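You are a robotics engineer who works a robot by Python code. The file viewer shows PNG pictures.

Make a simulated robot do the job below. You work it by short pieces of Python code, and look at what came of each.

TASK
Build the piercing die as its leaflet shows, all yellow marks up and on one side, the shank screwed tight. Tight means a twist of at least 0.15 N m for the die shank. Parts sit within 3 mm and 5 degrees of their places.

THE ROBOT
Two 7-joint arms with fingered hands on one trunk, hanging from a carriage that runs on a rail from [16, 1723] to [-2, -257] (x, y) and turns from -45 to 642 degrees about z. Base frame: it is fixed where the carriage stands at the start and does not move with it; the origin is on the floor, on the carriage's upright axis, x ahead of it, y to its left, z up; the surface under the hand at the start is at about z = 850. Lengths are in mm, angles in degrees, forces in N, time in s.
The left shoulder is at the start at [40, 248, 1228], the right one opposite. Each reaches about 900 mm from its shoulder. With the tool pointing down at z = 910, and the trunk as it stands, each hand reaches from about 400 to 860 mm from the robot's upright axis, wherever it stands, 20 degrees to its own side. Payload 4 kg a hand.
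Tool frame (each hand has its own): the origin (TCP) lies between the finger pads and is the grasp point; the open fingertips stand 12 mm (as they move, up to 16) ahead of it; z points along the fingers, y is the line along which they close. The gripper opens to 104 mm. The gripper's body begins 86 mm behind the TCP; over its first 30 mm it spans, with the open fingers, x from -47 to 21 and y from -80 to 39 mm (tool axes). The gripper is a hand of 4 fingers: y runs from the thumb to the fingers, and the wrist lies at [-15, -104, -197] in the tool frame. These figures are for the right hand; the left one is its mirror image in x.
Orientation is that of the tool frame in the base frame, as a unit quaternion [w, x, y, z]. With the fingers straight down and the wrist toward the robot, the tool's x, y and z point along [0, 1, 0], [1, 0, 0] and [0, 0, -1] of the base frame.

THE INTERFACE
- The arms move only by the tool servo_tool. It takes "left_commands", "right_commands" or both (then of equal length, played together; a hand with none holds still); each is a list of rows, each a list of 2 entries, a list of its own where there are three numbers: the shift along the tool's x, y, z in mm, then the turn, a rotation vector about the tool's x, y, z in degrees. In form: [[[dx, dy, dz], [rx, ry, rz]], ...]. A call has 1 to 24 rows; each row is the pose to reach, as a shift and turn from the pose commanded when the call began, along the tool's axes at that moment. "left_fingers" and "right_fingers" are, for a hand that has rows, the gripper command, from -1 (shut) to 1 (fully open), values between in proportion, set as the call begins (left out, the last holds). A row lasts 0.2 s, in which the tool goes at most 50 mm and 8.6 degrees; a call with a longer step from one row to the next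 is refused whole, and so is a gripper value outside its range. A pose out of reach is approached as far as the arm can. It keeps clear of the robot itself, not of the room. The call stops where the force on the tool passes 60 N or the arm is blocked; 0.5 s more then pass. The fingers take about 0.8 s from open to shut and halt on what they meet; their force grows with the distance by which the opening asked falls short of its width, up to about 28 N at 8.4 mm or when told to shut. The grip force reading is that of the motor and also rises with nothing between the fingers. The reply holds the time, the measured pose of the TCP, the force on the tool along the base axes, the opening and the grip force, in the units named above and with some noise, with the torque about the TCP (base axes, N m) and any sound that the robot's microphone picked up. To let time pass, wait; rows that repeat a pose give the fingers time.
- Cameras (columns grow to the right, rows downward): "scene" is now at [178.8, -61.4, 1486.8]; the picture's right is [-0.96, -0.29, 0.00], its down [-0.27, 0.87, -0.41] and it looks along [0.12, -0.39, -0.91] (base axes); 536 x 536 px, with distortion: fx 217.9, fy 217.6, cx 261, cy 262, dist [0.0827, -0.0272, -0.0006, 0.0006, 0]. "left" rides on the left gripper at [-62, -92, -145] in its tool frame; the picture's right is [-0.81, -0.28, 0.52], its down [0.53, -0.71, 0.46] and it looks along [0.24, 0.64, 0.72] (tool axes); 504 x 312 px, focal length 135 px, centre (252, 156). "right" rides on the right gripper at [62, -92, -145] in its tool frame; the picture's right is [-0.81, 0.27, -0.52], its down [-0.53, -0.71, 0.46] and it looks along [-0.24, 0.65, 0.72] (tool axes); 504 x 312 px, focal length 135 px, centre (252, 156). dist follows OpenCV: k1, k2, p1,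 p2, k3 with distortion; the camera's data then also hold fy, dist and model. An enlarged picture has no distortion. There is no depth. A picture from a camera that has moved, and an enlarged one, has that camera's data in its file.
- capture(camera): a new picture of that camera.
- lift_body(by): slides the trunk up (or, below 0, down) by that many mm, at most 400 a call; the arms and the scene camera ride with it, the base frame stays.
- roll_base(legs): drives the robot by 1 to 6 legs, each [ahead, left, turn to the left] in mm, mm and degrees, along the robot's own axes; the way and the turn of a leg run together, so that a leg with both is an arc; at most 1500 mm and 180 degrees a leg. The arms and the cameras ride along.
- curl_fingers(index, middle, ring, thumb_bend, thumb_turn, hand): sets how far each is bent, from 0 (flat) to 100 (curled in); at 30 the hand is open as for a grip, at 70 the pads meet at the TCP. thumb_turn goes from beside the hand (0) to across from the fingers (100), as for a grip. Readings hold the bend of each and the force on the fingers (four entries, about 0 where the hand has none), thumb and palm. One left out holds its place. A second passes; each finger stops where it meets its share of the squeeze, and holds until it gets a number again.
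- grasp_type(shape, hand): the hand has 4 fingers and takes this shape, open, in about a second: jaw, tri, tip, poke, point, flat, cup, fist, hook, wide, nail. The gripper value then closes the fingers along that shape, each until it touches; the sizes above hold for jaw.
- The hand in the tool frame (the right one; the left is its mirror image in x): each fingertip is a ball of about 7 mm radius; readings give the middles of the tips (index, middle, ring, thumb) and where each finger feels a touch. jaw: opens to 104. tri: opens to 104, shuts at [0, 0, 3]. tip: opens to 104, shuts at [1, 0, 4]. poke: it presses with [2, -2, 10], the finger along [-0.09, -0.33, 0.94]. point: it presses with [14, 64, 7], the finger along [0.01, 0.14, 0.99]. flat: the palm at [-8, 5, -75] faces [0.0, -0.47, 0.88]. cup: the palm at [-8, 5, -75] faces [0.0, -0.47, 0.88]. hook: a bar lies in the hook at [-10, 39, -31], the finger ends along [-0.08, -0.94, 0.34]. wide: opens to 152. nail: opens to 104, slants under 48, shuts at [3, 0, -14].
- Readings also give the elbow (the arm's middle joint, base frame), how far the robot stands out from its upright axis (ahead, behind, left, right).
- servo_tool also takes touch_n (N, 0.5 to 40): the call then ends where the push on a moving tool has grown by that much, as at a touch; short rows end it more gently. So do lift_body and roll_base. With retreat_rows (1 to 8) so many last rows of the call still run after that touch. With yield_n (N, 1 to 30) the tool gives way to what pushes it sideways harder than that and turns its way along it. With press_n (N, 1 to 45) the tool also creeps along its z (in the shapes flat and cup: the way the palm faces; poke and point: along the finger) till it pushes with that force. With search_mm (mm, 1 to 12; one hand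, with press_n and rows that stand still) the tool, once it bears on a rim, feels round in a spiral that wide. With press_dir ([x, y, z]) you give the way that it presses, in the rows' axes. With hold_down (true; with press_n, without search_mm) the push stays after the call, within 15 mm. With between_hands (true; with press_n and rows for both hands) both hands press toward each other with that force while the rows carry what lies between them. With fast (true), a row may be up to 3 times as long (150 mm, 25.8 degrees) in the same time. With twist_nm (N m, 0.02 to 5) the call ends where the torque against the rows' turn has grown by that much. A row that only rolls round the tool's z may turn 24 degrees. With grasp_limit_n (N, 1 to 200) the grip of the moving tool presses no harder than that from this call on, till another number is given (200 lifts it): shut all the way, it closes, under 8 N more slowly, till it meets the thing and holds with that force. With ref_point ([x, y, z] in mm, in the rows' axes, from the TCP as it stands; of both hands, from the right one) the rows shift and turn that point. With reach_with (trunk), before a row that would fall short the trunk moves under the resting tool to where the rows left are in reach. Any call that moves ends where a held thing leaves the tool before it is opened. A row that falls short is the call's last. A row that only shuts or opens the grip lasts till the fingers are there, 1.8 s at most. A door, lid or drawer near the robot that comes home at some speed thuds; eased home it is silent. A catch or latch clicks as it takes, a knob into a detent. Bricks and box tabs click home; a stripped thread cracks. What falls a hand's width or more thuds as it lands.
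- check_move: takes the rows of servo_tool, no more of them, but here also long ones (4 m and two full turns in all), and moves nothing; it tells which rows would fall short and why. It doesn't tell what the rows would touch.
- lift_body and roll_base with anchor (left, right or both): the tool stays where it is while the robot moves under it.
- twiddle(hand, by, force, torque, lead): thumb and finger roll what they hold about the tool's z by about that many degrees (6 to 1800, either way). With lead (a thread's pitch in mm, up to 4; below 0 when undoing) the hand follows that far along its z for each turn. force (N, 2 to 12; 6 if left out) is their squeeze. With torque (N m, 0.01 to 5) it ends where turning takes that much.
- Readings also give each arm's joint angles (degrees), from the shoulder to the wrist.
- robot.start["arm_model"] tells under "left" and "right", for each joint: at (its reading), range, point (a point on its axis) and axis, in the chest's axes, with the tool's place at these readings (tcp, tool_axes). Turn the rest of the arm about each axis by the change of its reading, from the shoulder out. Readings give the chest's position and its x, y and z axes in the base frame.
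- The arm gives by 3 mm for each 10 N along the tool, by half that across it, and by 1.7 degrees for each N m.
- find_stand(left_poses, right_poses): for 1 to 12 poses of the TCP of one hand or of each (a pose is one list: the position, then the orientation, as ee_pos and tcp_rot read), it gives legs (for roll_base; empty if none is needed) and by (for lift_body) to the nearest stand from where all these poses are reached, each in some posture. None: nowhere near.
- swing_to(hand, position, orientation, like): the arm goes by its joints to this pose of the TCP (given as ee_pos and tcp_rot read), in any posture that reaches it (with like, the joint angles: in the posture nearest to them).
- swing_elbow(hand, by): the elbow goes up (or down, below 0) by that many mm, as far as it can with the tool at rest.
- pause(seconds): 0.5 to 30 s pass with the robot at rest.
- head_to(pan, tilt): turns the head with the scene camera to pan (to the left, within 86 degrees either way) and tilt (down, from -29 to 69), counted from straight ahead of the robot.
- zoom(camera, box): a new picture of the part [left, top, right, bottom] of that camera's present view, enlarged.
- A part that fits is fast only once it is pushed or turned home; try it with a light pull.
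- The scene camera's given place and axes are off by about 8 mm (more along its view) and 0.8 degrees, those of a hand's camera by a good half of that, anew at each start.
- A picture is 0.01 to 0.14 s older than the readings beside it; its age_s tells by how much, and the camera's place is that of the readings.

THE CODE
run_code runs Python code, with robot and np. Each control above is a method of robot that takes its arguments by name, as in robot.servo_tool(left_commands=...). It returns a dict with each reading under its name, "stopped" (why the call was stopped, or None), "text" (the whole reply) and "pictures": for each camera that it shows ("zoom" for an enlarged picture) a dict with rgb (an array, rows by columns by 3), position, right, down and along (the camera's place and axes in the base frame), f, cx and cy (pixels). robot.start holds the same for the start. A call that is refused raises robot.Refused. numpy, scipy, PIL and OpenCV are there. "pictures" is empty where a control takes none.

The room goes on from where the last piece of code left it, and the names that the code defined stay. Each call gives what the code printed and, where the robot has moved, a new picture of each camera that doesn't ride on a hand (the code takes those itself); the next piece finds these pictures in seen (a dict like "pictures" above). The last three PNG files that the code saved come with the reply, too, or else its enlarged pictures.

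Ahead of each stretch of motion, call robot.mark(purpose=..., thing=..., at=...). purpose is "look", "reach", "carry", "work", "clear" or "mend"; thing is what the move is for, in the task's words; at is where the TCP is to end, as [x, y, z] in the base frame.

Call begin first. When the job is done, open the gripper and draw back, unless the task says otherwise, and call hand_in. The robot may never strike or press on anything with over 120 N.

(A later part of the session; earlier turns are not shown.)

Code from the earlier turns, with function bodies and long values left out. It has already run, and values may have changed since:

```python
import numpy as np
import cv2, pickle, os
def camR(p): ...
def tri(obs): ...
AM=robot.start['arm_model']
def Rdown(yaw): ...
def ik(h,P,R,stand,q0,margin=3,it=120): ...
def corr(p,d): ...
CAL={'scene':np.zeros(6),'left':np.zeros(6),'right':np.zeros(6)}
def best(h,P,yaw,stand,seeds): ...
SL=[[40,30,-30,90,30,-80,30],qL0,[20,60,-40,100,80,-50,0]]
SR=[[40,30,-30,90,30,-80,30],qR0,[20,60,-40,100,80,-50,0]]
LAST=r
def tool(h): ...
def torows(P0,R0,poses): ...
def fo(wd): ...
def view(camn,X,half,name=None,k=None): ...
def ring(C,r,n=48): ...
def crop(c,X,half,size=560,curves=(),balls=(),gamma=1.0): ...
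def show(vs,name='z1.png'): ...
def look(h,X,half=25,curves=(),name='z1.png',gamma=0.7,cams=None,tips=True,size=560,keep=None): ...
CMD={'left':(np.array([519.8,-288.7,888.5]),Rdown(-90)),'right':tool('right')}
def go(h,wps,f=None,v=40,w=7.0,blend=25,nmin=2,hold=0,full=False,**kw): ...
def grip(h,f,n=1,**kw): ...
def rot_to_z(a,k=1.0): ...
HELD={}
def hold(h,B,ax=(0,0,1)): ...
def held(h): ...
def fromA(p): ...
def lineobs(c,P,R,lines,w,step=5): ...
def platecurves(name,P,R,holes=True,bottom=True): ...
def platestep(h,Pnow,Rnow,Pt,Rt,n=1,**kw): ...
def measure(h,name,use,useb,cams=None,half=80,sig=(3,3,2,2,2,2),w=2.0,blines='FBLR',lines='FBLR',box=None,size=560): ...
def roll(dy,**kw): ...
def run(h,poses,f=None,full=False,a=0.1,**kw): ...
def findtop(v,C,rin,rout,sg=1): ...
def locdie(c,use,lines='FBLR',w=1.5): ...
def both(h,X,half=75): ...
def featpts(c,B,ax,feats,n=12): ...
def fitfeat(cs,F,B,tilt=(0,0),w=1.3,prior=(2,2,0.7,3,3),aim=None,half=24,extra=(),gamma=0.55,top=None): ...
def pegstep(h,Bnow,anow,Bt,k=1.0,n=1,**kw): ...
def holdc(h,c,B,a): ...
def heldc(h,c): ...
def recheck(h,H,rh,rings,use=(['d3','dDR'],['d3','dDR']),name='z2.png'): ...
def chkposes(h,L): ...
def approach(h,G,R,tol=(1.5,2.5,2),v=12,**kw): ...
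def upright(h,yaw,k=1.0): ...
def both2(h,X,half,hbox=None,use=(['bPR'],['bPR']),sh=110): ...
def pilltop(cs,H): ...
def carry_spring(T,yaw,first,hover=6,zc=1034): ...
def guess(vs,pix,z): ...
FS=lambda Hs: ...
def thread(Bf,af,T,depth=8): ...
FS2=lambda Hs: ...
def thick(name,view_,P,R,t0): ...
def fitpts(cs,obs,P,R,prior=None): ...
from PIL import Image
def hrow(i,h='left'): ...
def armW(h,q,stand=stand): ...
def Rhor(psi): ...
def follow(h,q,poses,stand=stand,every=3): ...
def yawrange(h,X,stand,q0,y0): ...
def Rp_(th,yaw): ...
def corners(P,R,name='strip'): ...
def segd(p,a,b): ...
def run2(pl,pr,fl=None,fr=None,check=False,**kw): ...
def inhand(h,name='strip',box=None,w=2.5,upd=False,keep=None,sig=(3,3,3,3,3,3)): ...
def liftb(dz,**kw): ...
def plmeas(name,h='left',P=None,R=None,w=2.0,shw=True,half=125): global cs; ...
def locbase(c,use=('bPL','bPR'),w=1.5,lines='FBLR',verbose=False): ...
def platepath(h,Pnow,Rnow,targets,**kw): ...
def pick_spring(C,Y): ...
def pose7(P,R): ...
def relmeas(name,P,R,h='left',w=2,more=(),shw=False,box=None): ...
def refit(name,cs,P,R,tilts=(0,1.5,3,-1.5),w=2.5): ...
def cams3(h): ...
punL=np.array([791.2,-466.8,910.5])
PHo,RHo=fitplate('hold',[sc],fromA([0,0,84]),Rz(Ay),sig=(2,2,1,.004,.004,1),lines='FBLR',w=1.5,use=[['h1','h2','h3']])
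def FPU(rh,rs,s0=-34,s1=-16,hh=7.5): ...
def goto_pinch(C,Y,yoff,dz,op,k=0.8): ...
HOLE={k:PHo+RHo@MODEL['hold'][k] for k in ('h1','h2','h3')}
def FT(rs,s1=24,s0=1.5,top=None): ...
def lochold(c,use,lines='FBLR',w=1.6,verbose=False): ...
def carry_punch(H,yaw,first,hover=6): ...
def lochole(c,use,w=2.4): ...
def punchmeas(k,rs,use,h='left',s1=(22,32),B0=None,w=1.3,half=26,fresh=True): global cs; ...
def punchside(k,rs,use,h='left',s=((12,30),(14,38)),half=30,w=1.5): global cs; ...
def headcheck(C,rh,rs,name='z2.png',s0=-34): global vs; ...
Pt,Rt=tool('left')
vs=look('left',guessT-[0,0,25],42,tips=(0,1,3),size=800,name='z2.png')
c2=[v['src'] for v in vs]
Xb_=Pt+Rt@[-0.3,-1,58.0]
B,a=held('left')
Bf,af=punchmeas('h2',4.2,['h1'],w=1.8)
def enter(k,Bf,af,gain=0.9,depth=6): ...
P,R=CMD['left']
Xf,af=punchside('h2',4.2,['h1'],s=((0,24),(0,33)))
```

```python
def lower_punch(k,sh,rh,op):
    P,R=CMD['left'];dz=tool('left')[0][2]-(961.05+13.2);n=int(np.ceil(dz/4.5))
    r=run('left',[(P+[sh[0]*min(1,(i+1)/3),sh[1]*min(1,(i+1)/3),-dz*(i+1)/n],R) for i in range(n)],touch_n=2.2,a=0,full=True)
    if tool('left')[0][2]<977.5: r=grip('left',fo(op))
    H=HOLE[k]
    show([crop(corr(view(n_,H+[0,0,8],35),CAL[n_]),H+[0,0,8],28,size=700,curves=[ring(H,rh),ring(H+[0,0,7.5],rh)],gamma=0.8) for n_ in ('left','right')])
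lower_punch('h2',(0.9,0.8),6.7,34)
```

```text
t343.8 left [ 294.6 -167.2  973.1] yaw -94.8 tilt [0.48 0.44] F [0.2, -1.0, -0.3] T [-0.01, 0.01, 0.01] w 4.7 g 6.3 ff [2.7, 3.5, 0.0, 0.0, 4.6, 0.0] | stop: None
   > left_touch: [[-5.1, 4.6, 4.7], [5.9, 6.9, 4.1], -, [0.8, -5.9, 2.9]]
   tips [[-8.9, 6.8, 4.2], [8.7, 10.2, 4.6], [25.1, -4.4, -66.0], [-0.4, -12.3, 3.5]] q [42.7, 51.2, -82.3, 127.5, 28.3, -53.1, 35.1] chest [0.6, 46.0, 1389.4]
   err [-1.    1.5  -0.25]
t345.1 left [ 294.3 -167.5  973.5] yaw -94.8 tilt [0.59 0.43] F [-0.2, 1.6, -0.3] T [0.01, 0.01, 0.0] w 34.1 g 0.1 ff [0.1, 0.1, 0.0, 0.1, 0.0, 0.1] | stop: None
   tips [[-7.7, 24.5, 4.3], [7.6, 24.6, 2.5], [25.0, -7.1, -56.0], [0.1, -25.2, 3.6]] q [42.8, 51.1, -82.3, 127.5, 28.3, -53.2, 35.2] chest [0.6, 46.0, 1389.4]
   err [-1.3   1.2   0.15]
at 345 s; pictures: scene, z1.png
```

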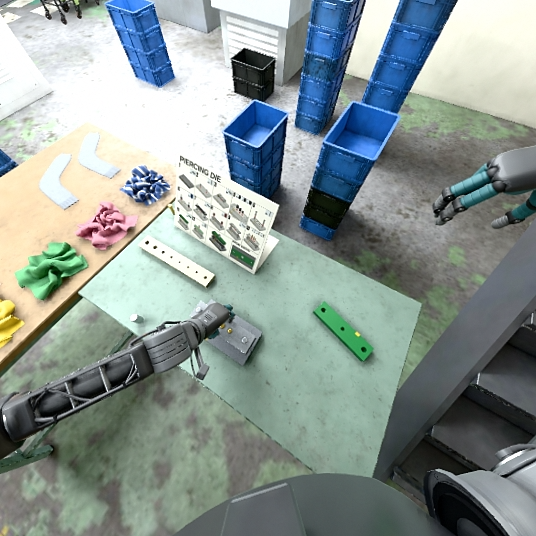

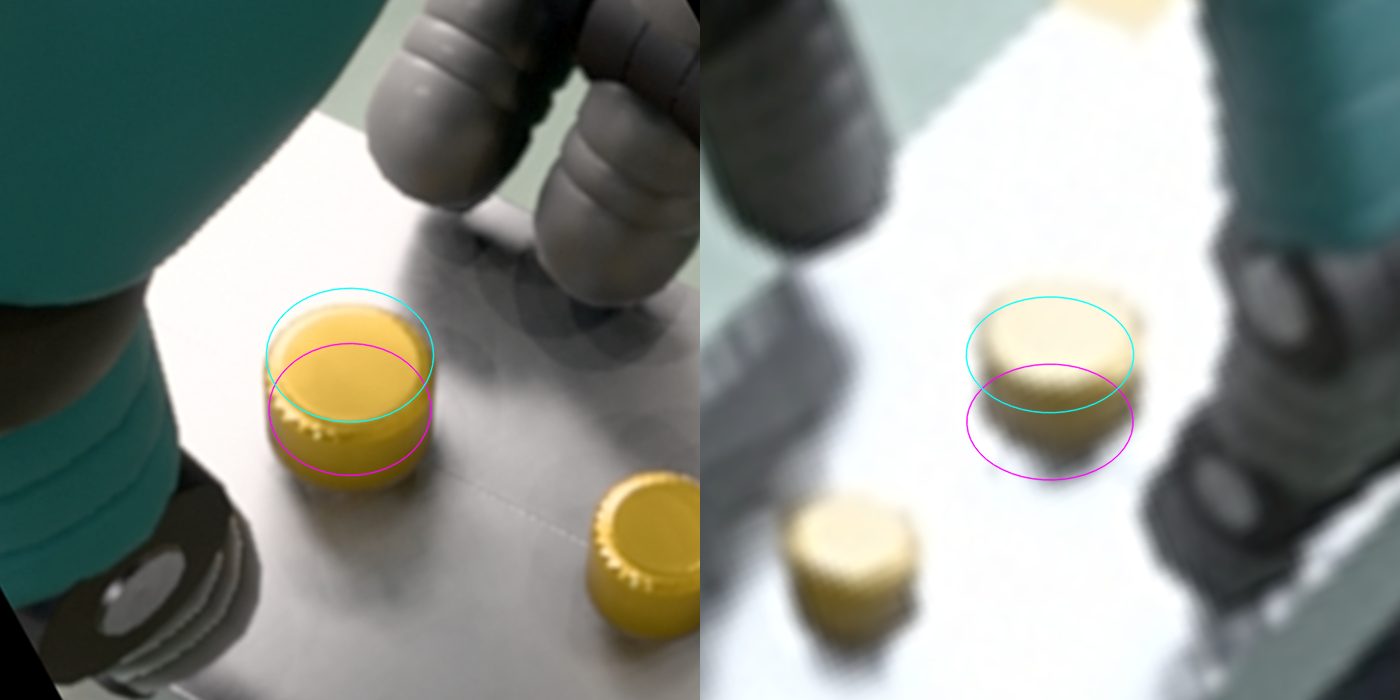

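```python
s=robot.capture(camera='scene')['pictures']['scene'];print({k:s[k] for k in s if k!='rgb'})
K=np.array([[217.9,0,261],[0,217.6,262],[0,0,1]]);Dd=np.array([0.0827,-0.0272,-0.0006,0.0006,0])
def rayd(u,v):
    p=cv2.undistortPoints(np.array([[[u,v]]],float),K,Dd)[0,0];d=camR(corr(s,CAL['scene']))@np.r_[p,1];return d/np.linalg.norm(d)
def tri2(p0,d0,p1,d1):
    A=np.c_[d0,-d1];t=np.linalg.lstsq(A,p1-p0,rcond=None)[0];return (p0+t[0]*d0+p1+t[1]*d1)/2
pc=np.array(s['position'])
for a,b in [((365,70),(358,103)),((417,85),(399,115)),((385,131),(373,153)),((332,112),(332,137)),((255,74),(259,101)),((291,86),(288,112)),((219,106),(224,128))]:
    print(tri2(pc-[0,0,158],rayd(*a),pc,rayd(*b)).round())
print(LAST['right_ee_pos'],LAST['right_elbow'],LAST['stands out'])
for Y in (-90,-70,-50,-30):
    r=robot.find_stand(left_poses=[pose7(punL+[0,0,60],Rdown(Y)),pose7(punL,Rdown(Y))]);print(Y,r['text'].replace('\n',' '))
np.set_printoptions(precision=0,suppress=True,linewidth=200)
for z in (1230,1290,1390):
    for y in (-100,-150,-200,-250):
        o_=[]
        for Y in (-90,-70,-50,-30):
            q,e=best('left',punL,Y,(y,-46,z),[LAST['left_joint angles']]+SL);o_.append((round(e),round(q[3])))
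        print(z,y,o_)
np.set_printoptions(precision=2,suppress=True,linewidth=200)
Image.fromarray(robot.capture(camera='right')['pictures']['right']['rgb']).resize((1008,624),Image.LANCZOS).save('z1.png')
```

```text
{'position': array([ 146.8, -126.2, 1650.3]), 'right': array([-0.85, -0.53,  0.  ]), 'down': array([-0.48,  0.76, -0.44]), 'along': array([ 0.23, -0.37, -0.9 ]), 'f': 217.9, 'cx': 261.0, 'cy': 262.0, 'fy': 217.6, 'dist': array([ 0.08, -0.03, -0.  ,  0.  ,  0.  ]), 'model': 'radial', 'age_s': 0.045}
[  410. -1668.   848.]
[  152. -1803.   785.]
[  183. -1760.   544.]
[  471. -1511.   709.]
[ 1061. -1600.   711.]
[  856. -1697.   656.]
[ 1292. -1459.   523.]
[-42.2, -502.3, 1343.7] [-387.2, -378.5, 1361.5] [417.0, 94.0, 550.0, 636.0]
-90 legs: [[212.6, -209.5, 0.0], [0.0, 0.0, -30.0]] by: -200.0
-70 legs: [[212.6, -209.5, 0.0], [0.0, 0.0, -30.0]] by: -200.0
-50 legs: [[152.5, -150.2, 0.0], [0.0, 0.0, -30.0]] by: -200.0
-30 legs: [[194.7, -191.9, 0.0], [0.0, 0.0, -15.0]] by: -200.0
1230 -100 [(59, 22), (32, 22), (12, 22), (4, 7)]
1230 -150 [(29, 24), (0, 10), (0, 39), (0, 43)]
1230 -200 [(8, 7), (0, 41), (0, 53), (0, 57)]
1230 -250 [(0, 33), (0, 53), (0, 63), (0, 67)]
1290 -100 [(64, 10), (45, 9), (29, 24), (21, 22)]
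1290 -150 [(42, 10), (17, 22), (0, 26), (0, 33)]
1290 -200 [(22, 22), (0, 31), (0, 46), (0, 51)]
1290 -250 [(0, 10), (0, 46), (0, 57), (0, 62)]
1390 -100 [(93, 10), (70, 10), (55, 10), (62, 7)]
1390 -150 [(70, 10), (54, 9), (45, 22), (31, 9)]
1390 -200 [(51, 24), (29, 24), (2, 10), (0, 26)]
1390 -250 [(38, 9), (3, 14), (0, 38), (0, 45)]
at 345 s; pictures: scene, z1.png
```

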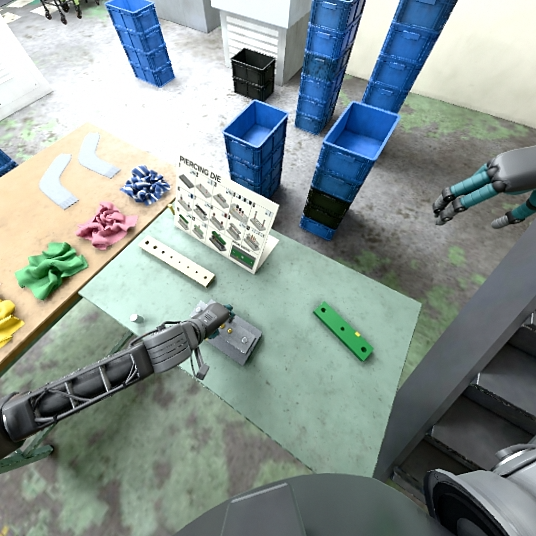

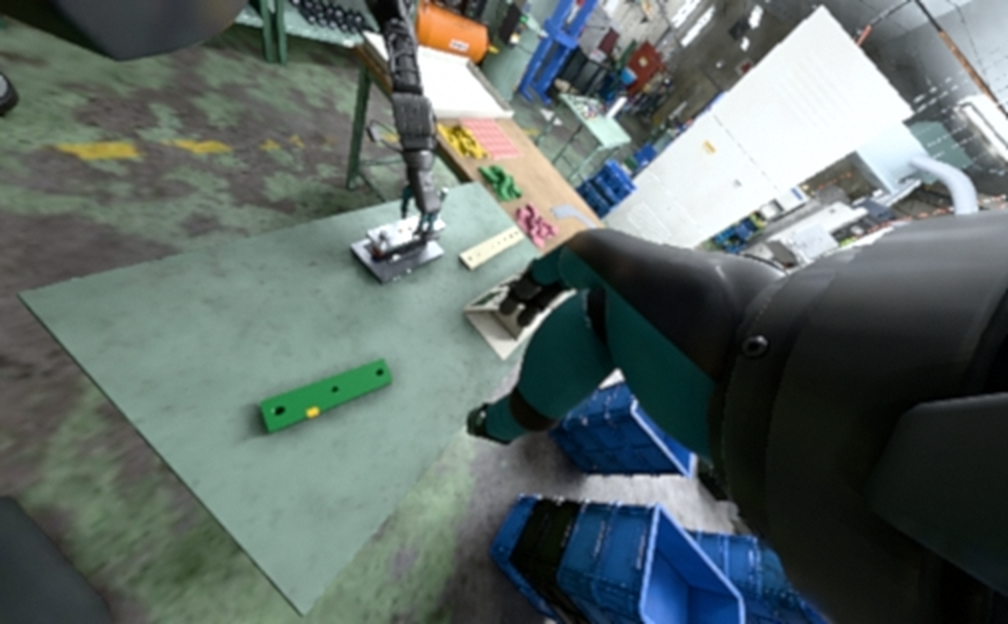

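```python
robot.mark(purpose='clear',thing='medium punch',at=[295,-168,1015])
P,R=CMD['left'];Y=-55;dy=-298.0
tgt=punL+[0,0,70]-np.array([dy*18/1980,dy,0])
wps=[([P[0],P[1],1015],R),([440,-168,1022],Rdown(-88)),(tgt,Rdown(Y))]
t=robot.check_move(left_commands=torows(P,R,[(np.array(p,float),r_ if r_ is not None else R) for p,r_ in wps]+[(tgt-[0,0,74],Rdown(Y))]))['text'];print(t)
if 'every row' in t:
    robot.mark(purpose='reach',thing='large punch',at=[float(v) for v in punL])
    r=go('left',wps,f=fo(38),v=45,blend=15,full=True,a=0.5)
    r=roll(dy)
    print(CMD['left'][0],tool('left')[0],r['right_ee_pos'],r['right_elbow'])
    vs=look('left',punL-[0,0,25],60,curves=[ring(punL,8.2),ring(punL-[0,0,7.5],8.2),ring(punL-[0,0,59],5.7)],tips=(0,1,3),size=800,name='z2.png')
```

```text
every row is in reach
left fingertips at the last pose, as now bent (base frame): [[800.0, -195.0, 901.0], [813.0, -186.0, 902.0], [810.0, -150.0, 961.0], [779.0, -150.0, 902.0]]
t348.4 left [ 794.8 -171.9  980.1] yaw -55.2 tilt [0. 0.] F [-0.1, -0.5, 0.0] T [0.01, 0.0, 0.0] w 38.7 g 0.2 ff [0.1, 0.1, 0.0, 0.1, 0.1, 0.1] | stop: None
   tips [[-7.6, 25.7, 4.0], [8.7, 26.0, 4.7], [25.0, -7.1, -56.0], [-0.3, -27.6, 3.1]] q [60.0, 43.2, -69.2, 49.7, 78.3, -39.0, -7.3] chest [0.7, 46.0, 1389.9]
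   err [ 0.89 -3.1  -0.4 ]
t350.7 left [ 791.2 -474.   979.6] yaw -55.6 tilt [0.11 0.03] F [-0.3, -0.3, 0.1] T [0.0, 0.03, -0.03] w 38.7 g 0.2 ff [0.0, 0.1, 0.1, 0.0, 0.0, 0.0] | stop: None
[-3.1, -251.7, -46.1] [-2.9, -253.9, 1389.9] [0.6914, -0.7225, 0.0002]
[ 790.76 -472.45  979.8 ] [ 791.2 -474.   979.6] [-49.0, -799.6, 1344.7] [-391.7, -673.2, 1363.1]
at 351 s; pictures: scene, z2.png
```

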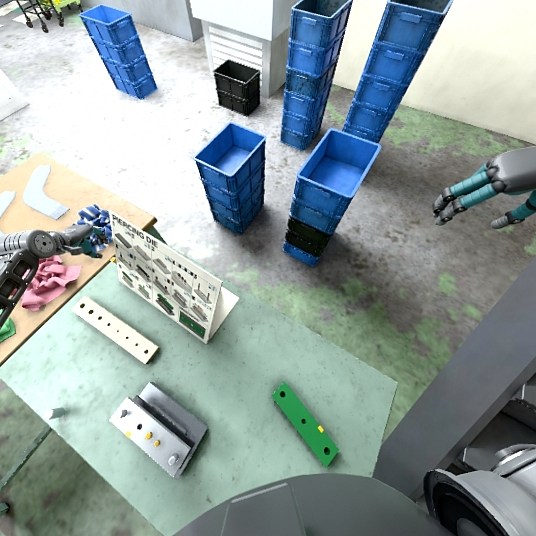

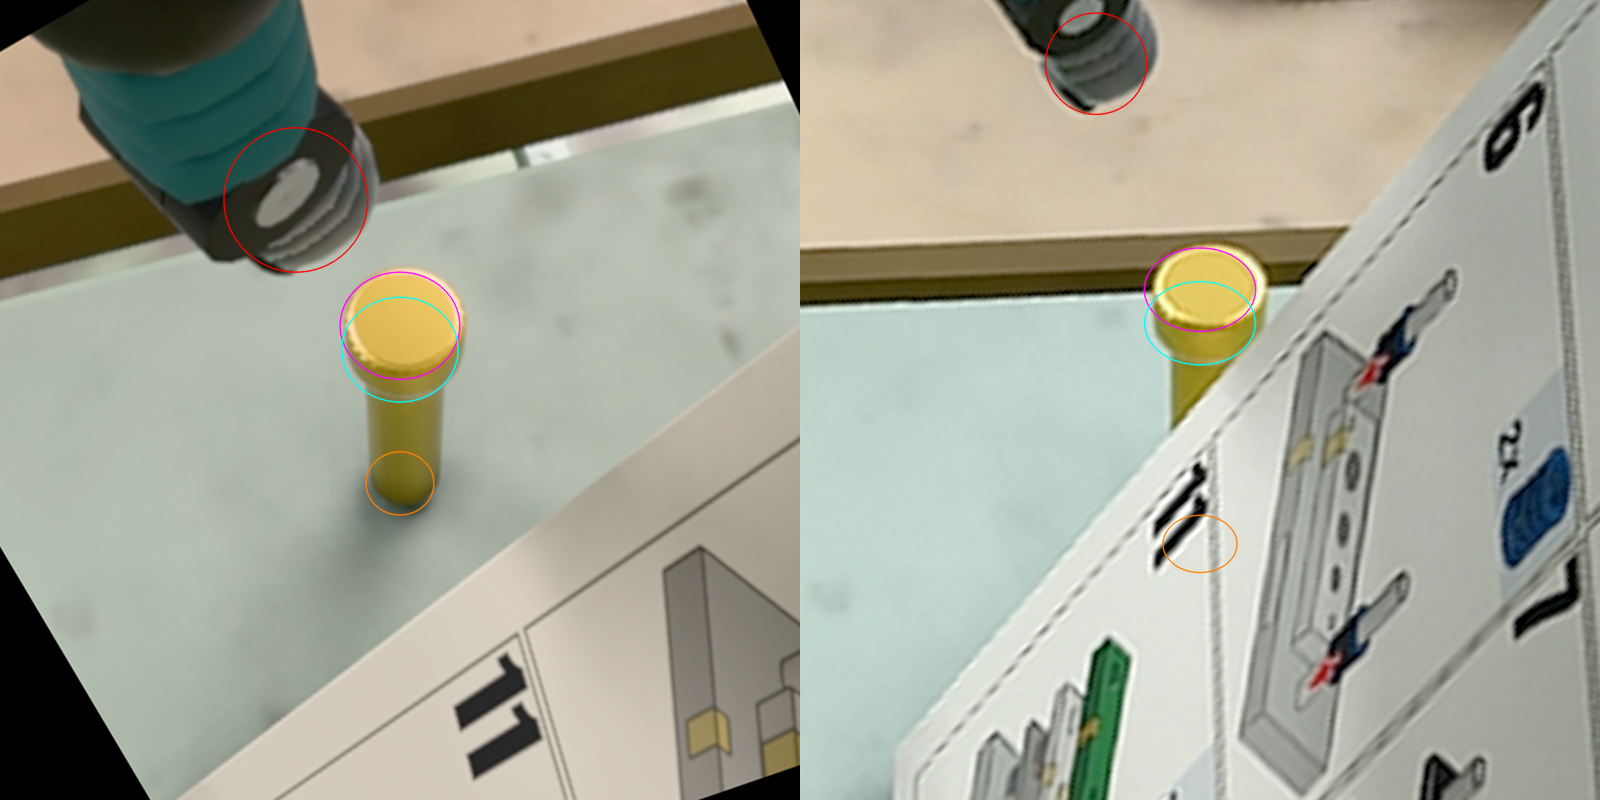

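```python
c2=[v['src'] for v in vs]
Tl,al=fitfeat(c2,[FPU(8.2,5.7,s0=-45,s1=-22),FPU(8.2,5.7)[:4]],punL,w=2.0,prior=(2,2,1.5,.3,.3),aim=punL-[0,0,15],half=30)
punL2=Tl.copy();R=Rdown(Y);G=punL2-[0,0,0.6]+(CMD['left'][0]-tool('left')[0])*0.6
chkposes('left',[(G,R)])
r=go('left',[(G+[0,0,30],R),(G,R)],v=16,a=0.2,touch_n=3,full=True,blend=8)
e,en=headcheck(punL2,8.2,5.7)
```

```text
fit bottom [ 791.8  -467.99  910.98] tilt [-0.03 -0.26] moved [ 0.6  -1.19  0.48] n [65, 41] med 0.11
every row is in reach
left fingertips at the last pose, as now bent (base frame): [[800.0, -494.0, 907.0], [813.0, -485.0, 907.0], [808.0, -448.0, 967.0], [776.0, -446.0, 908.0]]
t354.0 left [ 792.  -468.8  911.2] yaw -55.1 tilt [0.11 0.03] F [0.1, 0.8, 0.0] T [0.0, 0.0, 0.01] w 38.7 g 0.0 ff [0.1, 0.0, 0.1, 0.0, 0.0, 0.0] | stop: None
   tips [[-7.6, 25.7, 4.0], [8.7, 26.0, 4.7], [25.0, -7.1, -56.0], [-0.3, -27.6, 3.1]] q [55.6, 34.9, -65.4, 34.7, 83.4, -33.5, -19.8] chest [-2.9, -254.2, 1389.9]
   err [ 0.46 -1.74  0.7 ]
fit bottom [ 791.12 -467.6   911.82] tilt [ 0.08 -0.16] moved [-0.68  0.39  0.84] n [69] med 0.13
top in tool [-0.03 -1.48 -0.62] nominal [ 0.3  -0.77  0.22]
at 354 s; pictures: scene, z2.png, z1.png
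```

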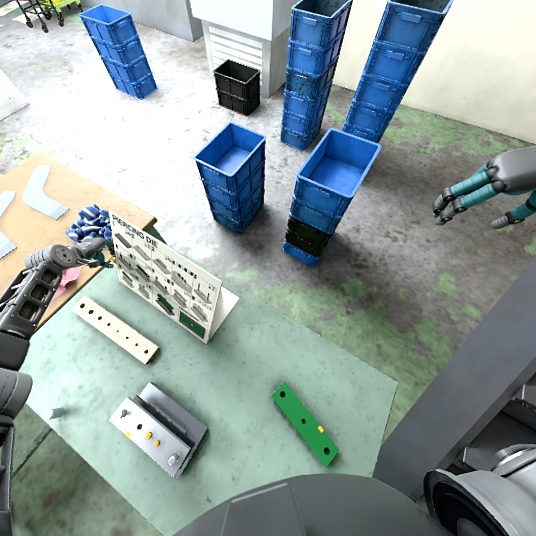

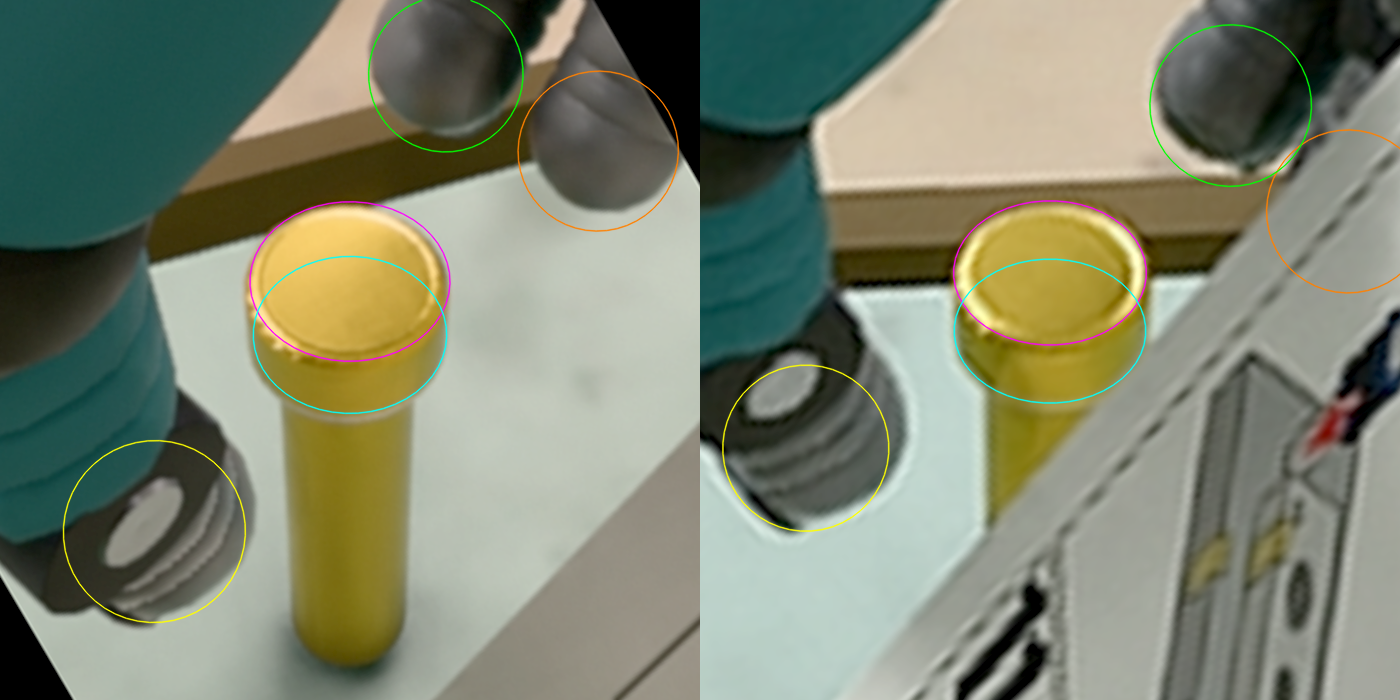

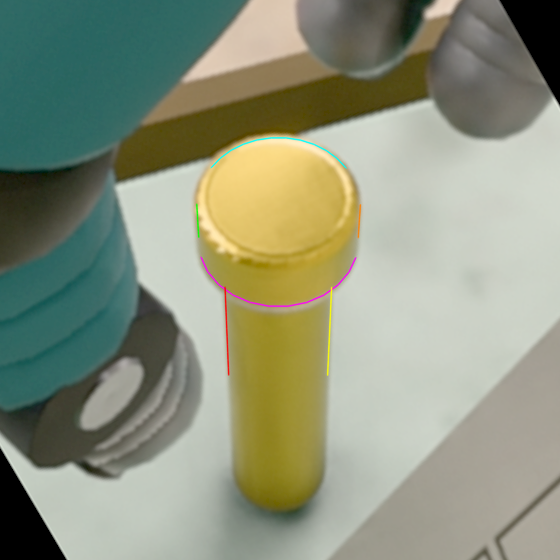

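```python
r=grip('left',-1,grasp_limit_n=9)
ff=LAST['left_finger forces']
if min(ff[0],ff[1],ff[4])>1.2:
    P,R=CMD['left']
    robot.mark(purpose='carry',thing='large punch into the big hole of the holder',at=[float(v) for v in HOLE['h1']+[0,0,13]])
    r=go('left',[(P+[0,0,75],R)],v=25,full=True,a=0.3)
Pt,Rt=tool('left');guessT=Pt+Rt@[0,-1,-2]
vs=look('left',guessT-[0,0,25],42,tips=(0,1,3),size=800,name='z2.png')
PG=np.array([-39.8,-380.7,874.9]);shank=np.array([578,-46.7,904.])
np.set_printoptions(precision=0,suppress=True,linewidth=220)
for z in (1290,1390):
    for y in (50,100,150,200,250,300):
        s_=(y,-46,z);o_=[]
        for P_,yw in ((PG-[0,0,10],72.5),(np.array([120,-280,1030.]),-10),(fromA([0,0,130]),-90.5),(fromA([0,0,95]),-90.5)):
            q,e=best('right',P_,yw,s_,SR);o_.append((round(e),q.round().astype(int).tolist()))
        l_=[round(best('left',P_,yw,s_,SL)[1]) for P_,yw in ((HOLE['h1']+[0,0,13],-95),(shank,-90),(fromA([0,0,140]),-95))]
        print(z,y,o_[0],o_[1][0],o_[2],o_[3][0],'left',l_)
np.set_printoptions(precision=2,suppress=True,linewidth=200)
```

```text
t355.8 left [ 791.9 -469.   911.3] yaw -55.1 tilt [0.11 0.03] F [0.2, 0.0, 0.0] T [-0.03, 0.02, 0.0] w 14.6 g 8.6 ff [0.9, 3.2, 0.1, 0.1, 4.1, 0.0] | stop: None
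   > left_touch: [[-4.6, 8.8, 3.5], [5.3, 8.1, 4.4], -, [0.7, -5.2, 2.7]]
   tips [[-8.5, 14.0, 2.4], [9.0, 12.8, 3.4], [25.0, -7.6, -58.4], [-0.6, -12.2, 1.5]] q [55.6, 34.9, -65.4, 34.8, 83.4, -33.5, -19.7] chest [-3.0, -254.2, 1389.9]
   err [ 0.27 -1.59  0.66]
1290 50 (0, [-14, 72, -15, 115, 99, -75, -99]) 67 (50, [-3, -18, -53, 114, -58, -110, 66]) 32 left [0, 0, 1]
1290 100 (0, [-6, 69, -17, 106, 100, -83, -104]) 40 (38, [2, -18, -46, 114, -55, -110, 62]) 19 left [0, 0, 0]
1290 150 (0, [3, 65, -19, 96, 99, -89, -109]) 8 (0, [86, 13, -100, 109, 59, -110, 139]) 6 left [0, 0, 0]
1290 200 (0, [13, 61, -23, 84, 96, -96, -114]) 0 (0, [83, 20, -97, 108, 54, -109, 131]) 0 left [0, 0, 0]
1290 250 (0, [24, 57, -27, 71, 93, -101, -120]) 0 (0, [17, -18, -25, 106, -47, -109, 49]) 0 left [0, 0, 0]
1290 300 (0, [37, 51, -32, 53, 87, -105, -129]) 0 (0, [24, -10, -24, 103, -36, -110, 52]) 0 left [0, 0, 0]
1390 50 (0, [-5, 62, -30, 101, 91, -72, -107]) 30 (0, [0, -18, -51, 100, -52, -110, 76]) 0 left [0, 0, 0]
1390 100 (0, [1, 59, -29, 92, 93, -78, -112]) 5 (0, [4, -14, -47, 102, -47, -109, 74]) 0 left [0, 0, 0]
1390 150 (0, [8, 56, -29, 82, 92, -84, -118]) 0 (0, [10, -8, -44, 102, -39, -110, 74]) 0 left [0, 0, 0]
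1390 200 (0, [17, 53, -31, 69, 91, -90, -124]) 0 (0, [15, -4, -41, 102, -32, -109, 73]) 0 left [0, 0, 0]
1390 250 (0, [28, 48, -34, 53, 87, -94, -132]) 0 (0, [27, 9, -48, 99, -12, -110, 83]) 0 left [0, 0, 0]
1390 300 (0, [46, 38, -39, 22, 80, -97, -147]) 0 (0, [29, 12, -44, 96, -9, -106, 80]) 0 left [0, 0, 0]
at 356 s; pictures: scene, z2.png
```

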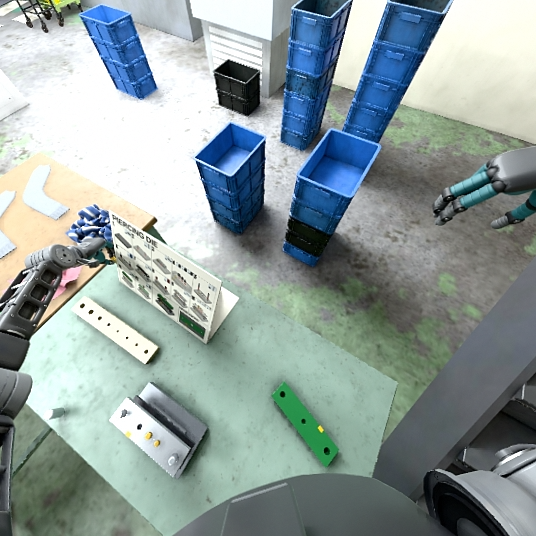

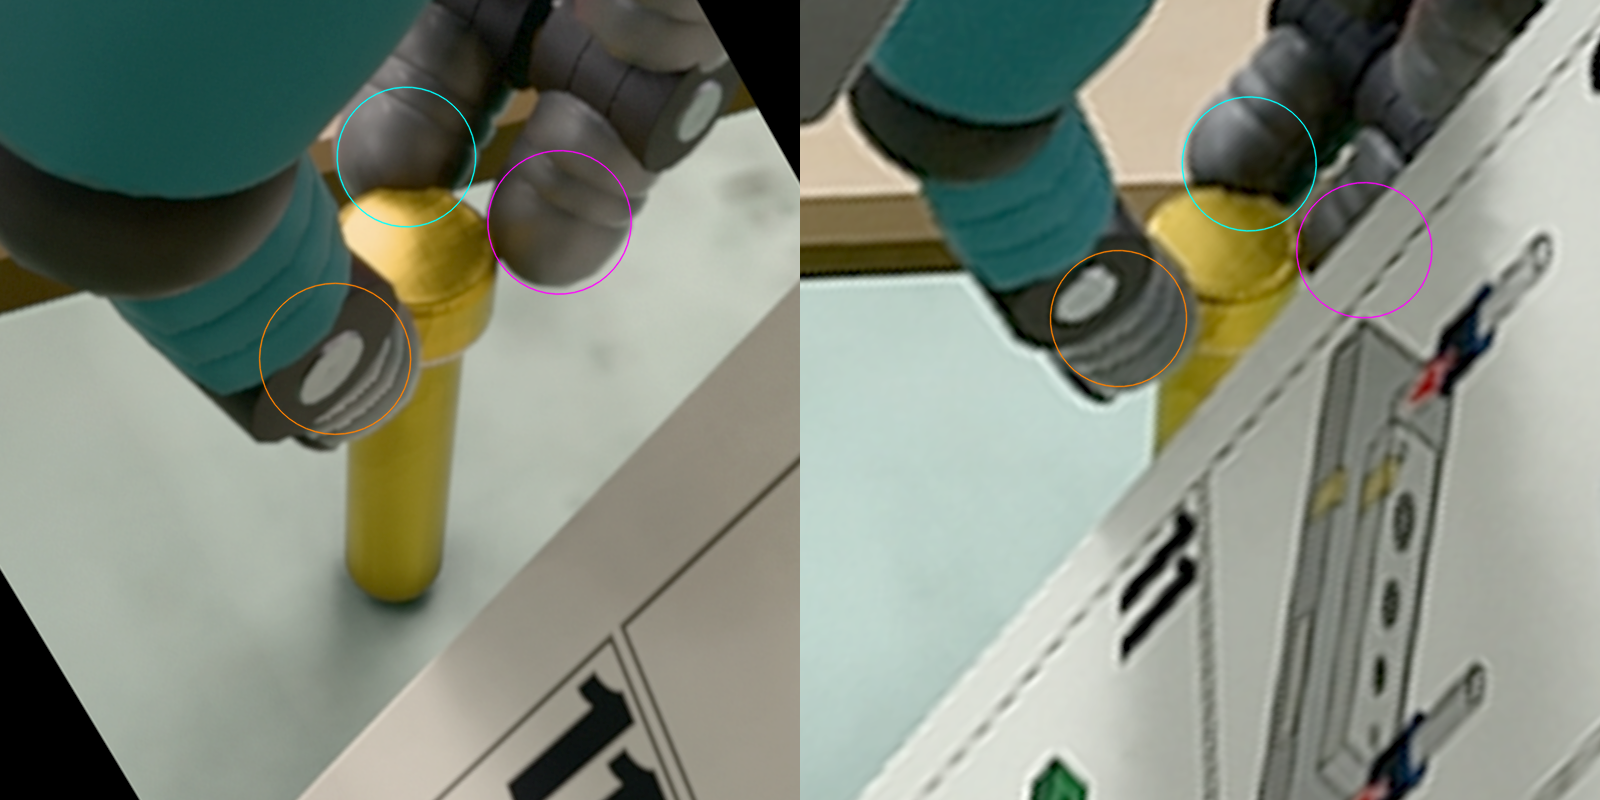

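```python
r=grip('left',-1,grasp_limit_n=9)
ff=LAST['left_finger forces']
if min(ff[0],ff[1],ff[4])>1.2:
    P,R=CMD['left']
    robot.mark(purpose='carry',thing='large punch into the big hole of the holder',at=[float(v) for v in HOLE['h1']+[0,0,13]])
    r=go('left',[(P+[0,0,75],R)],v=25,full=True,a=0.3)
Pt,Rt=tool('left');guessT=Pt+Rt@[0,-1,-2]
vs=look('left',guessT-[0,0,25],42,tips=(0,1,3),size=800,name='z2.png')
def margin(h,q):
    rg=np.array(AM[h]['range']);return np.minimum(q-rg[:,0],rg[:,1]-q).min()
def bestm(h,P,R,s_,n=14):
    rg=np.array(AM[h]['range']);rs=np.random.RandomState(1);b=(-99,None)
    for m in (30,20,12,5):
        for q0 in list(SR)+[rs.uniform(rg[:,0],rg[:,1]) for _ in range(n)]:
            q,e=ik(h,P,R,s_,q0,margin=m,it=60)
            if e<0.5: return m,q.round().astype(int).tolist()
    return 0,None
for z in (1300,1390):
    for y in (130,200,270):
        s_=(y,-46,z)
        print(z,y,'R1',bestm('right',PG-[0,0,10],Rdown(72.5),s_,3),bestm('right',fromA([0,0,130]),Rdown(-90.5),s_,3))
        print(z,y,'R2',bestm('right',PG-[0,0,10],Rdown(-107.5),s_,3),bestm('right',fromA([0,0,130]),Rdown(89.5),s_,3))
```

```text
t356.5 left [ 791.8 -469.3  911.5] yaw -55.1 tilt [0.11 0.03] F [0.1, 0.5, -0.1] T [-0.03, -0.01, -0.02] w 12.4 g 6.5 ff [1.0, 4.0, 0.0, 0.0, 4.6, 0.0] | stop: None
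   > left_touch: [[-5.6, 8.0, 4.3], [6.2, 8.0, 4.1], -, [0.1, -5.6, 3.0]]
   tips [[-7.7, 12.9, 3.4], [8.8, 11.8, 4.4], [24.3, -5.8, -64.7], [-1.4, -13.0, 2.7]] q [55.6, 34.9, -65.4, 34.8, 83.4, -33.5, -19.7] chest [-2.9, -254.2, 1389.9]
   err [ 0.17 -1.89  0.86]
1300 130 R1 (30, [1, 67, -22, 99, 100, -85, -108]) (20, [103, 4, -116, 109, 75, -94, 149])
1300 130 R2 (12, [-24, 49, -11, 131, 0, -94, 96]) (30, [65, 24, -73, 92, 102, -85, -72])
1300 200 R1 (30, [29, 69, -49, 83, 108, -85, -117]) (20, [100, 15, -115, 108, 68, -94, 140])
1300 200 R2 (20, [-18, 50, -7, 121, 6, -89, 90]) (30, [72, 28, -79, 84, 111, -85, -83])
1300 270 R1 (30, [61, 64, -88, 63, 121, -85, -129]) (20, [94, 24, -109, 105, 59, -95, 128])
1300 270 R2 (30, [-9, 50, -7, 110, 11, -84, 83]) (30, [81, 28, -91, 72, 121, -85, -95])
1390 130 R1 (30, [5, 58, -29, 86, 93, -82, -115]) (5, [8, -11, -45, 102, -42, -110, 74])
1390 130 R2 (20, [-22, 43, -18, 117, -8, -83, 98]) (30, [52, 21, -69, 86, 91, -85, -79])
1390 200 R1 (30, [22, 57, -42, 69, 98, -85, -124]) (12, [74, 18, -103, 102, 44, -102, 133])
1390 200 R2 (30, [-15, 44, -14, 108, -2, -78, 92]) (30, [59, 24, -73, 77, 99, -85, -89])
1390 270 R1 (30, [47, 52, -74, 44, 113, -85, -138]) (12, [17, -3, -32, 98, -30, -103, 67])
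1390 270 R2 (30, [-7, 43, -13, 98, 3, -74, 85]) (30, [67, 25, -82, 65, 109, -85, -100])
at 357 s; pictures: scene, z2.png
```

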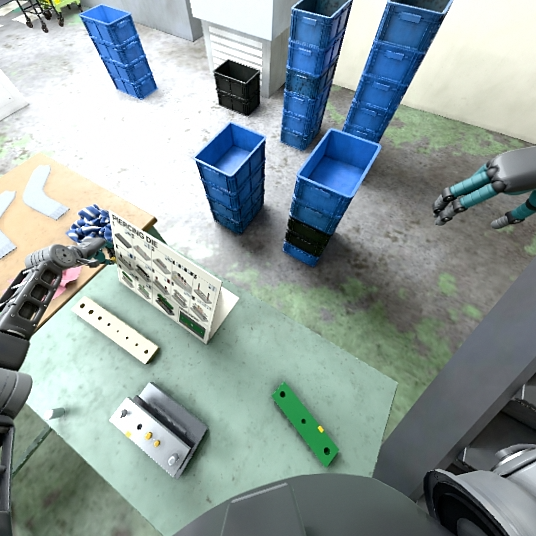

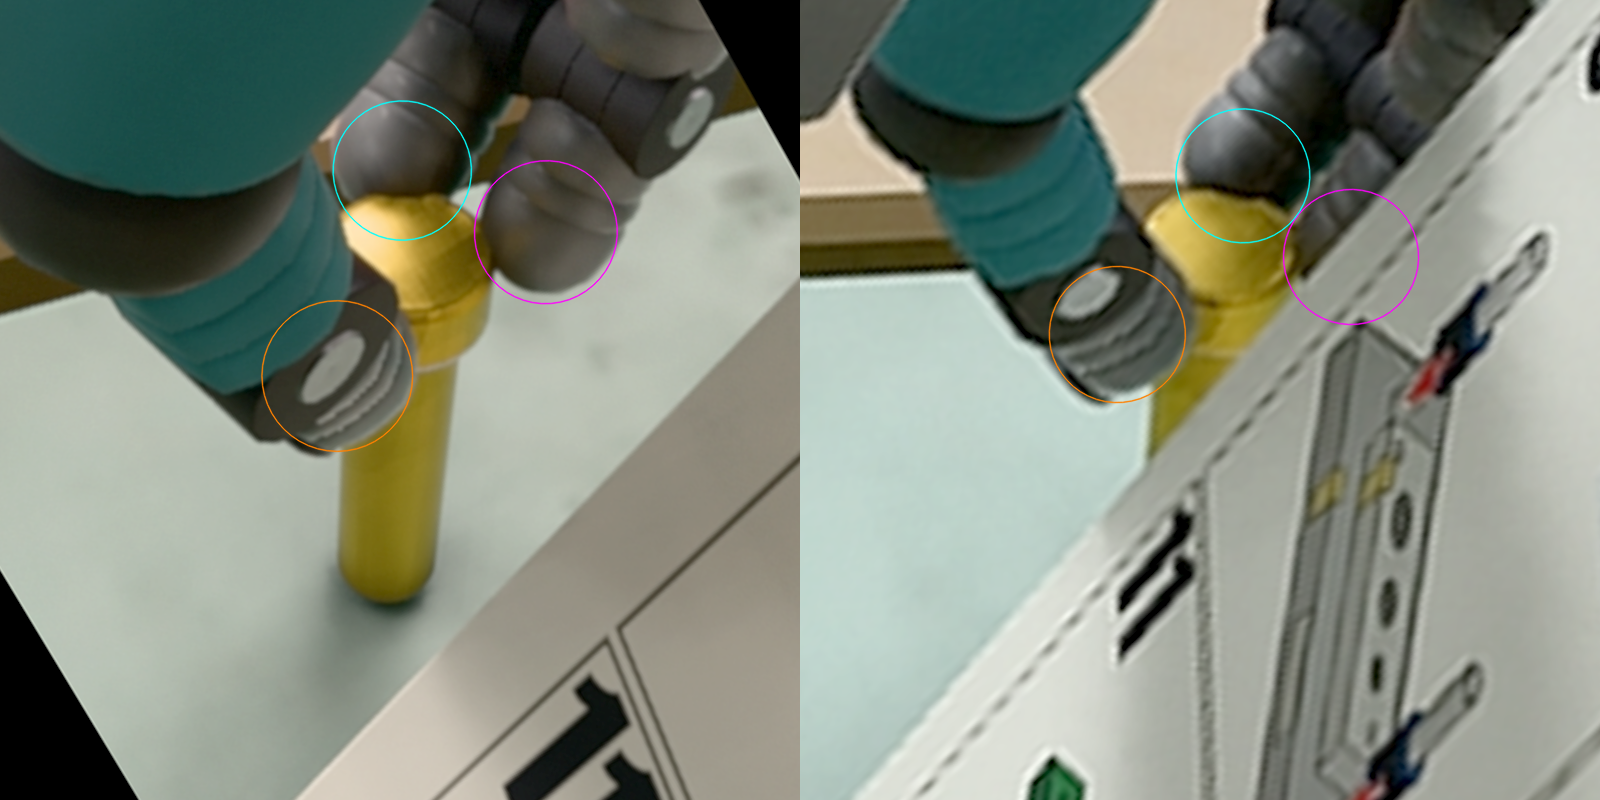

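```python
r=grip('left',-1,grasp_limit_n=11)
ff=LAST['left_finger forces']
if min(ff[0],ff[1],ff[4])>0.9:
    P,R=CMD['left']
    robot.mark(purpose='carry',thing='large punch into the big hole of the holder',at=[float(v) for v in HOLE['h1']+[0,0,13]])
    r=go('left',[(P+[0,0,75],R)],v=22,full=True,a=0.3)
Pt,Rt=tool('left');guessT=Pt+Rt@[0,-1,-2]
vs=look('left',guessT-[0,0,25],42,tips=(0,1,3),size=800,name='z2.png')
```

```text
t357.1 left [ 792.  -469.2  911.5] yaw -55.1 tilt [0.11 0.03] F [0.7, -0.6, 0.1] T [0.01, -0.02, 0.0] w 13.2 g 8.1 ff [1.2, 5.2, 0.1, 0.1, 6.0, 0.0] | stop: None
   > left_touch: [[-5.8, 8.2, 4.0], [6.0, 7.8, 4.9], -, [0.1, -6.1, 3.4]]
   tips [[-8.8, 12.3, 3.2], [9.3, 12.9, 4.4], [25.2, -4.3, -65.8], [-0.8, -11.4, 2.2]] q [55.6, 34.9, -65.4, 34.8, 83.4, -33.5, -19.7] chest [-2.9, -254.2, 1389.9]
   err [ 0.37 -1.79  0.86]
t358.7 left [ 790.7 -470.1  984.9] yaw -55.0 tilt [ 0.25 -0.04] F [-0.8, 0.0, -0.6] T [-0.02, 0.03, -0.03] w 13.2 g 7.1 ff [1.1, 5.4, 0.1, 0.0, 6.2, 0.1] | stop: None
   > left_touch: [[-6.4, 8.3, 3.9], [6.1, 8.2, 4.7], -, [-0.3, -5.6, 2.8]]
   tips [[-8.6, 12.6, 1.1], [8.4, 12.2, 3.4], [25.2, -4.3, -65.8], [-0.8, -11.4, 2.2]] q [59.8, 44.7, -69.1, 52.0, 77.0, -39.3, -5.2] chest [-2.9, -254.3, 1390.0]
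   err [-0.93 -2.69 -0.74]
at 359 s; pictures: scene, z2.png
```

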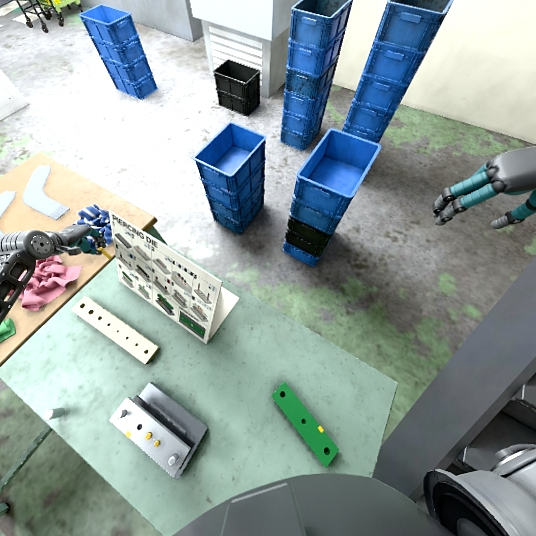

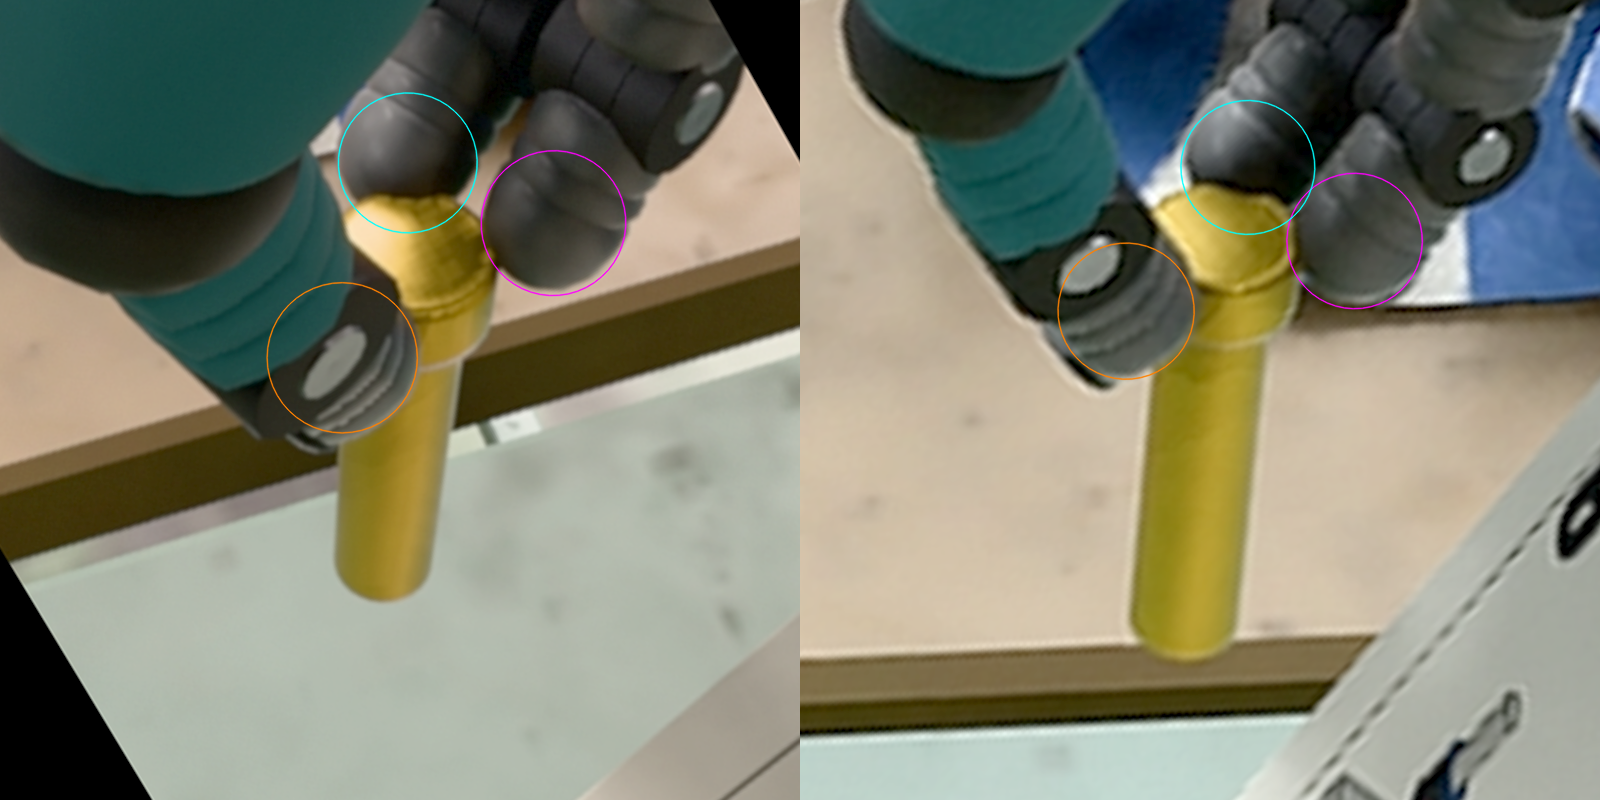

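```python
Xt_,res=tri([(vs[0],417,250),(vs[1],425,240)]);Xb_,res2=tri([(vs[0],383,560),(vs[1],383,622)]);print(Xt_,res,Xb_,res2,np.linalg.norm(Xt_-Xb_))
c2=[v['src'] for v in vs]
Pt,Rt=tool('left');Xt0=Pt+Rt@[0.3,1.3,0.3];d_=np.array([np.cos(np.radians(Y+23+90)),np.sin(np.radians(Y+23+90)),0])
Xb0=Xt0+[0,0,-59.5]+d_*3.7;a0=(Xt0-Xb0)/np.linalg.norm(Xt0-Xb0)
Bf,af=fitfeat(c2,[FT(5.7,26)+[('arc',52,8.2,10,70)],FT(5.7,40)+[('arc',52,8.2,-10,70)]],Xb0,tilt=np.degrees(a0[:2]/a0[2]),w=1.8,prior=(2,2,1.0,3,3),aim=Xb0+[0,0,28],half=40)
hold('left',Bf,af);print(HELD['left'],'tilt in tool',np.degrees(HELD['left'][1][:2]),'top in tool',HELD['left'][0]+HELD['left'][1]*59.7)
```

```text
[ 793.11 -472.09  982.64] [0.02, 0.02] [ 791.09 -467.47  926.2 ] [0.04, 0.04] 56.66325471732801
fit bottom [ 791.08 -467.37  925.45] tilt [-0.22 -3.85] moved [-2.57  0.48  0.35] n [42, 44] med 0.13
(array([ 1.69, -2.2 , 59.45]), array([-0.04,  0.06, -1.  ])) tilt in tool [-2.21  3.2 ] top in tool [-0.61  1.13 -0.12]
at 359 s; pictures: z1.png
```

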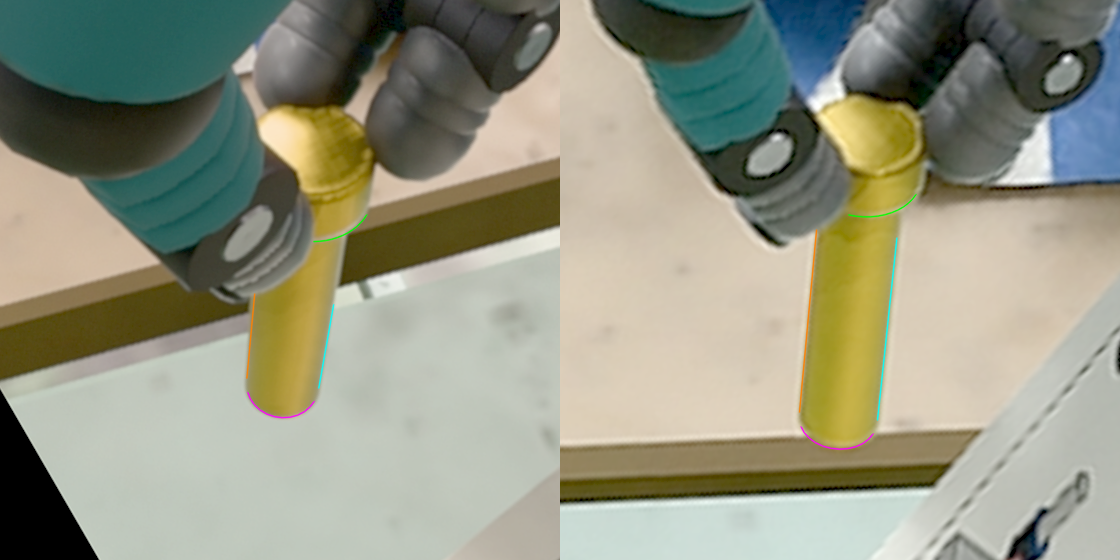

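```python
r=roll(298.0)
print(LAST['left_finger forces'],LAST['left_gripper_width'])
if LAST['left_finger forces'][4]>2 and LAST['left_gripper_width']>9:
    P,R=CMD['left']
    carry_punch(HOLE['h1'],-95,[([640,-172,1050],None),([500,-178,1066],None)],hover=7)
    B,a=held('left');print(B-HOLE['h1'])
    raw=[corr(view(k,HOLE['h1']+[-15,0,15],75),CAL[k]) for k in ('left','right')]
    show([crop(c,HOLE['h1']+[-10,0,15],60,size=800,curves=platecurves('hold',PHo,RHo)+[ring(B,5.7)],gamma=0.8) for c in raw])
```

```text
t361.0 left [ 793.1 -175.1  983.9] yaw -55.0 tilt [0.11 0.03] F [-0.9, -1.3, 0.3] T [0.01, 0.0, 0.0] w 14.2 g 7.5 ff [0.7, 5.7, 0.0, 0.0, 5.9, 0.1] | stop: None
[1.8, 45.1, -46.0] [0.2, 42.3, 1390.6] [0.6906, -0.7232, -0.0001]
[0.7, 5.7, 0.0, 0.0, 5.9, 0.1] 14.2
t363.1 left [ 550.1 -176.7 1061.8] yaw -55.1 tilt [ 0.25 -0.04] F [0.2, 0.3, 0.2] T [-0.01, -0.01, 0.02] w 0.0 g 0.1 ff [0.0, 0.0, 0.0, 0.0, 0.1, 0.0] | stop: stopped in row 9 (left hand): the held thing left the tool; the commanded pose is now the measured one
   > heard: thud, thud
   > stopped in row 9 (left hand): the held thing left the tool; the commanded pose is now the measured one
   tips [[-9.7, 7.9, 4.4], [9.2, 4.5, 4.5], [25.0, -7.2, -56.2], [0.5, -7.6, 2.5]] q [54.7, 62.6, -70.7, 114.1, 42.8, -58.4, 50.0] chest [0.4, 42.3, 1391.3]
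   (resync, err [219.57  -9.43  33.99] )
[220.98  -4.7   41.3 ]
at 364 s; pictures: scene, z1.png
```

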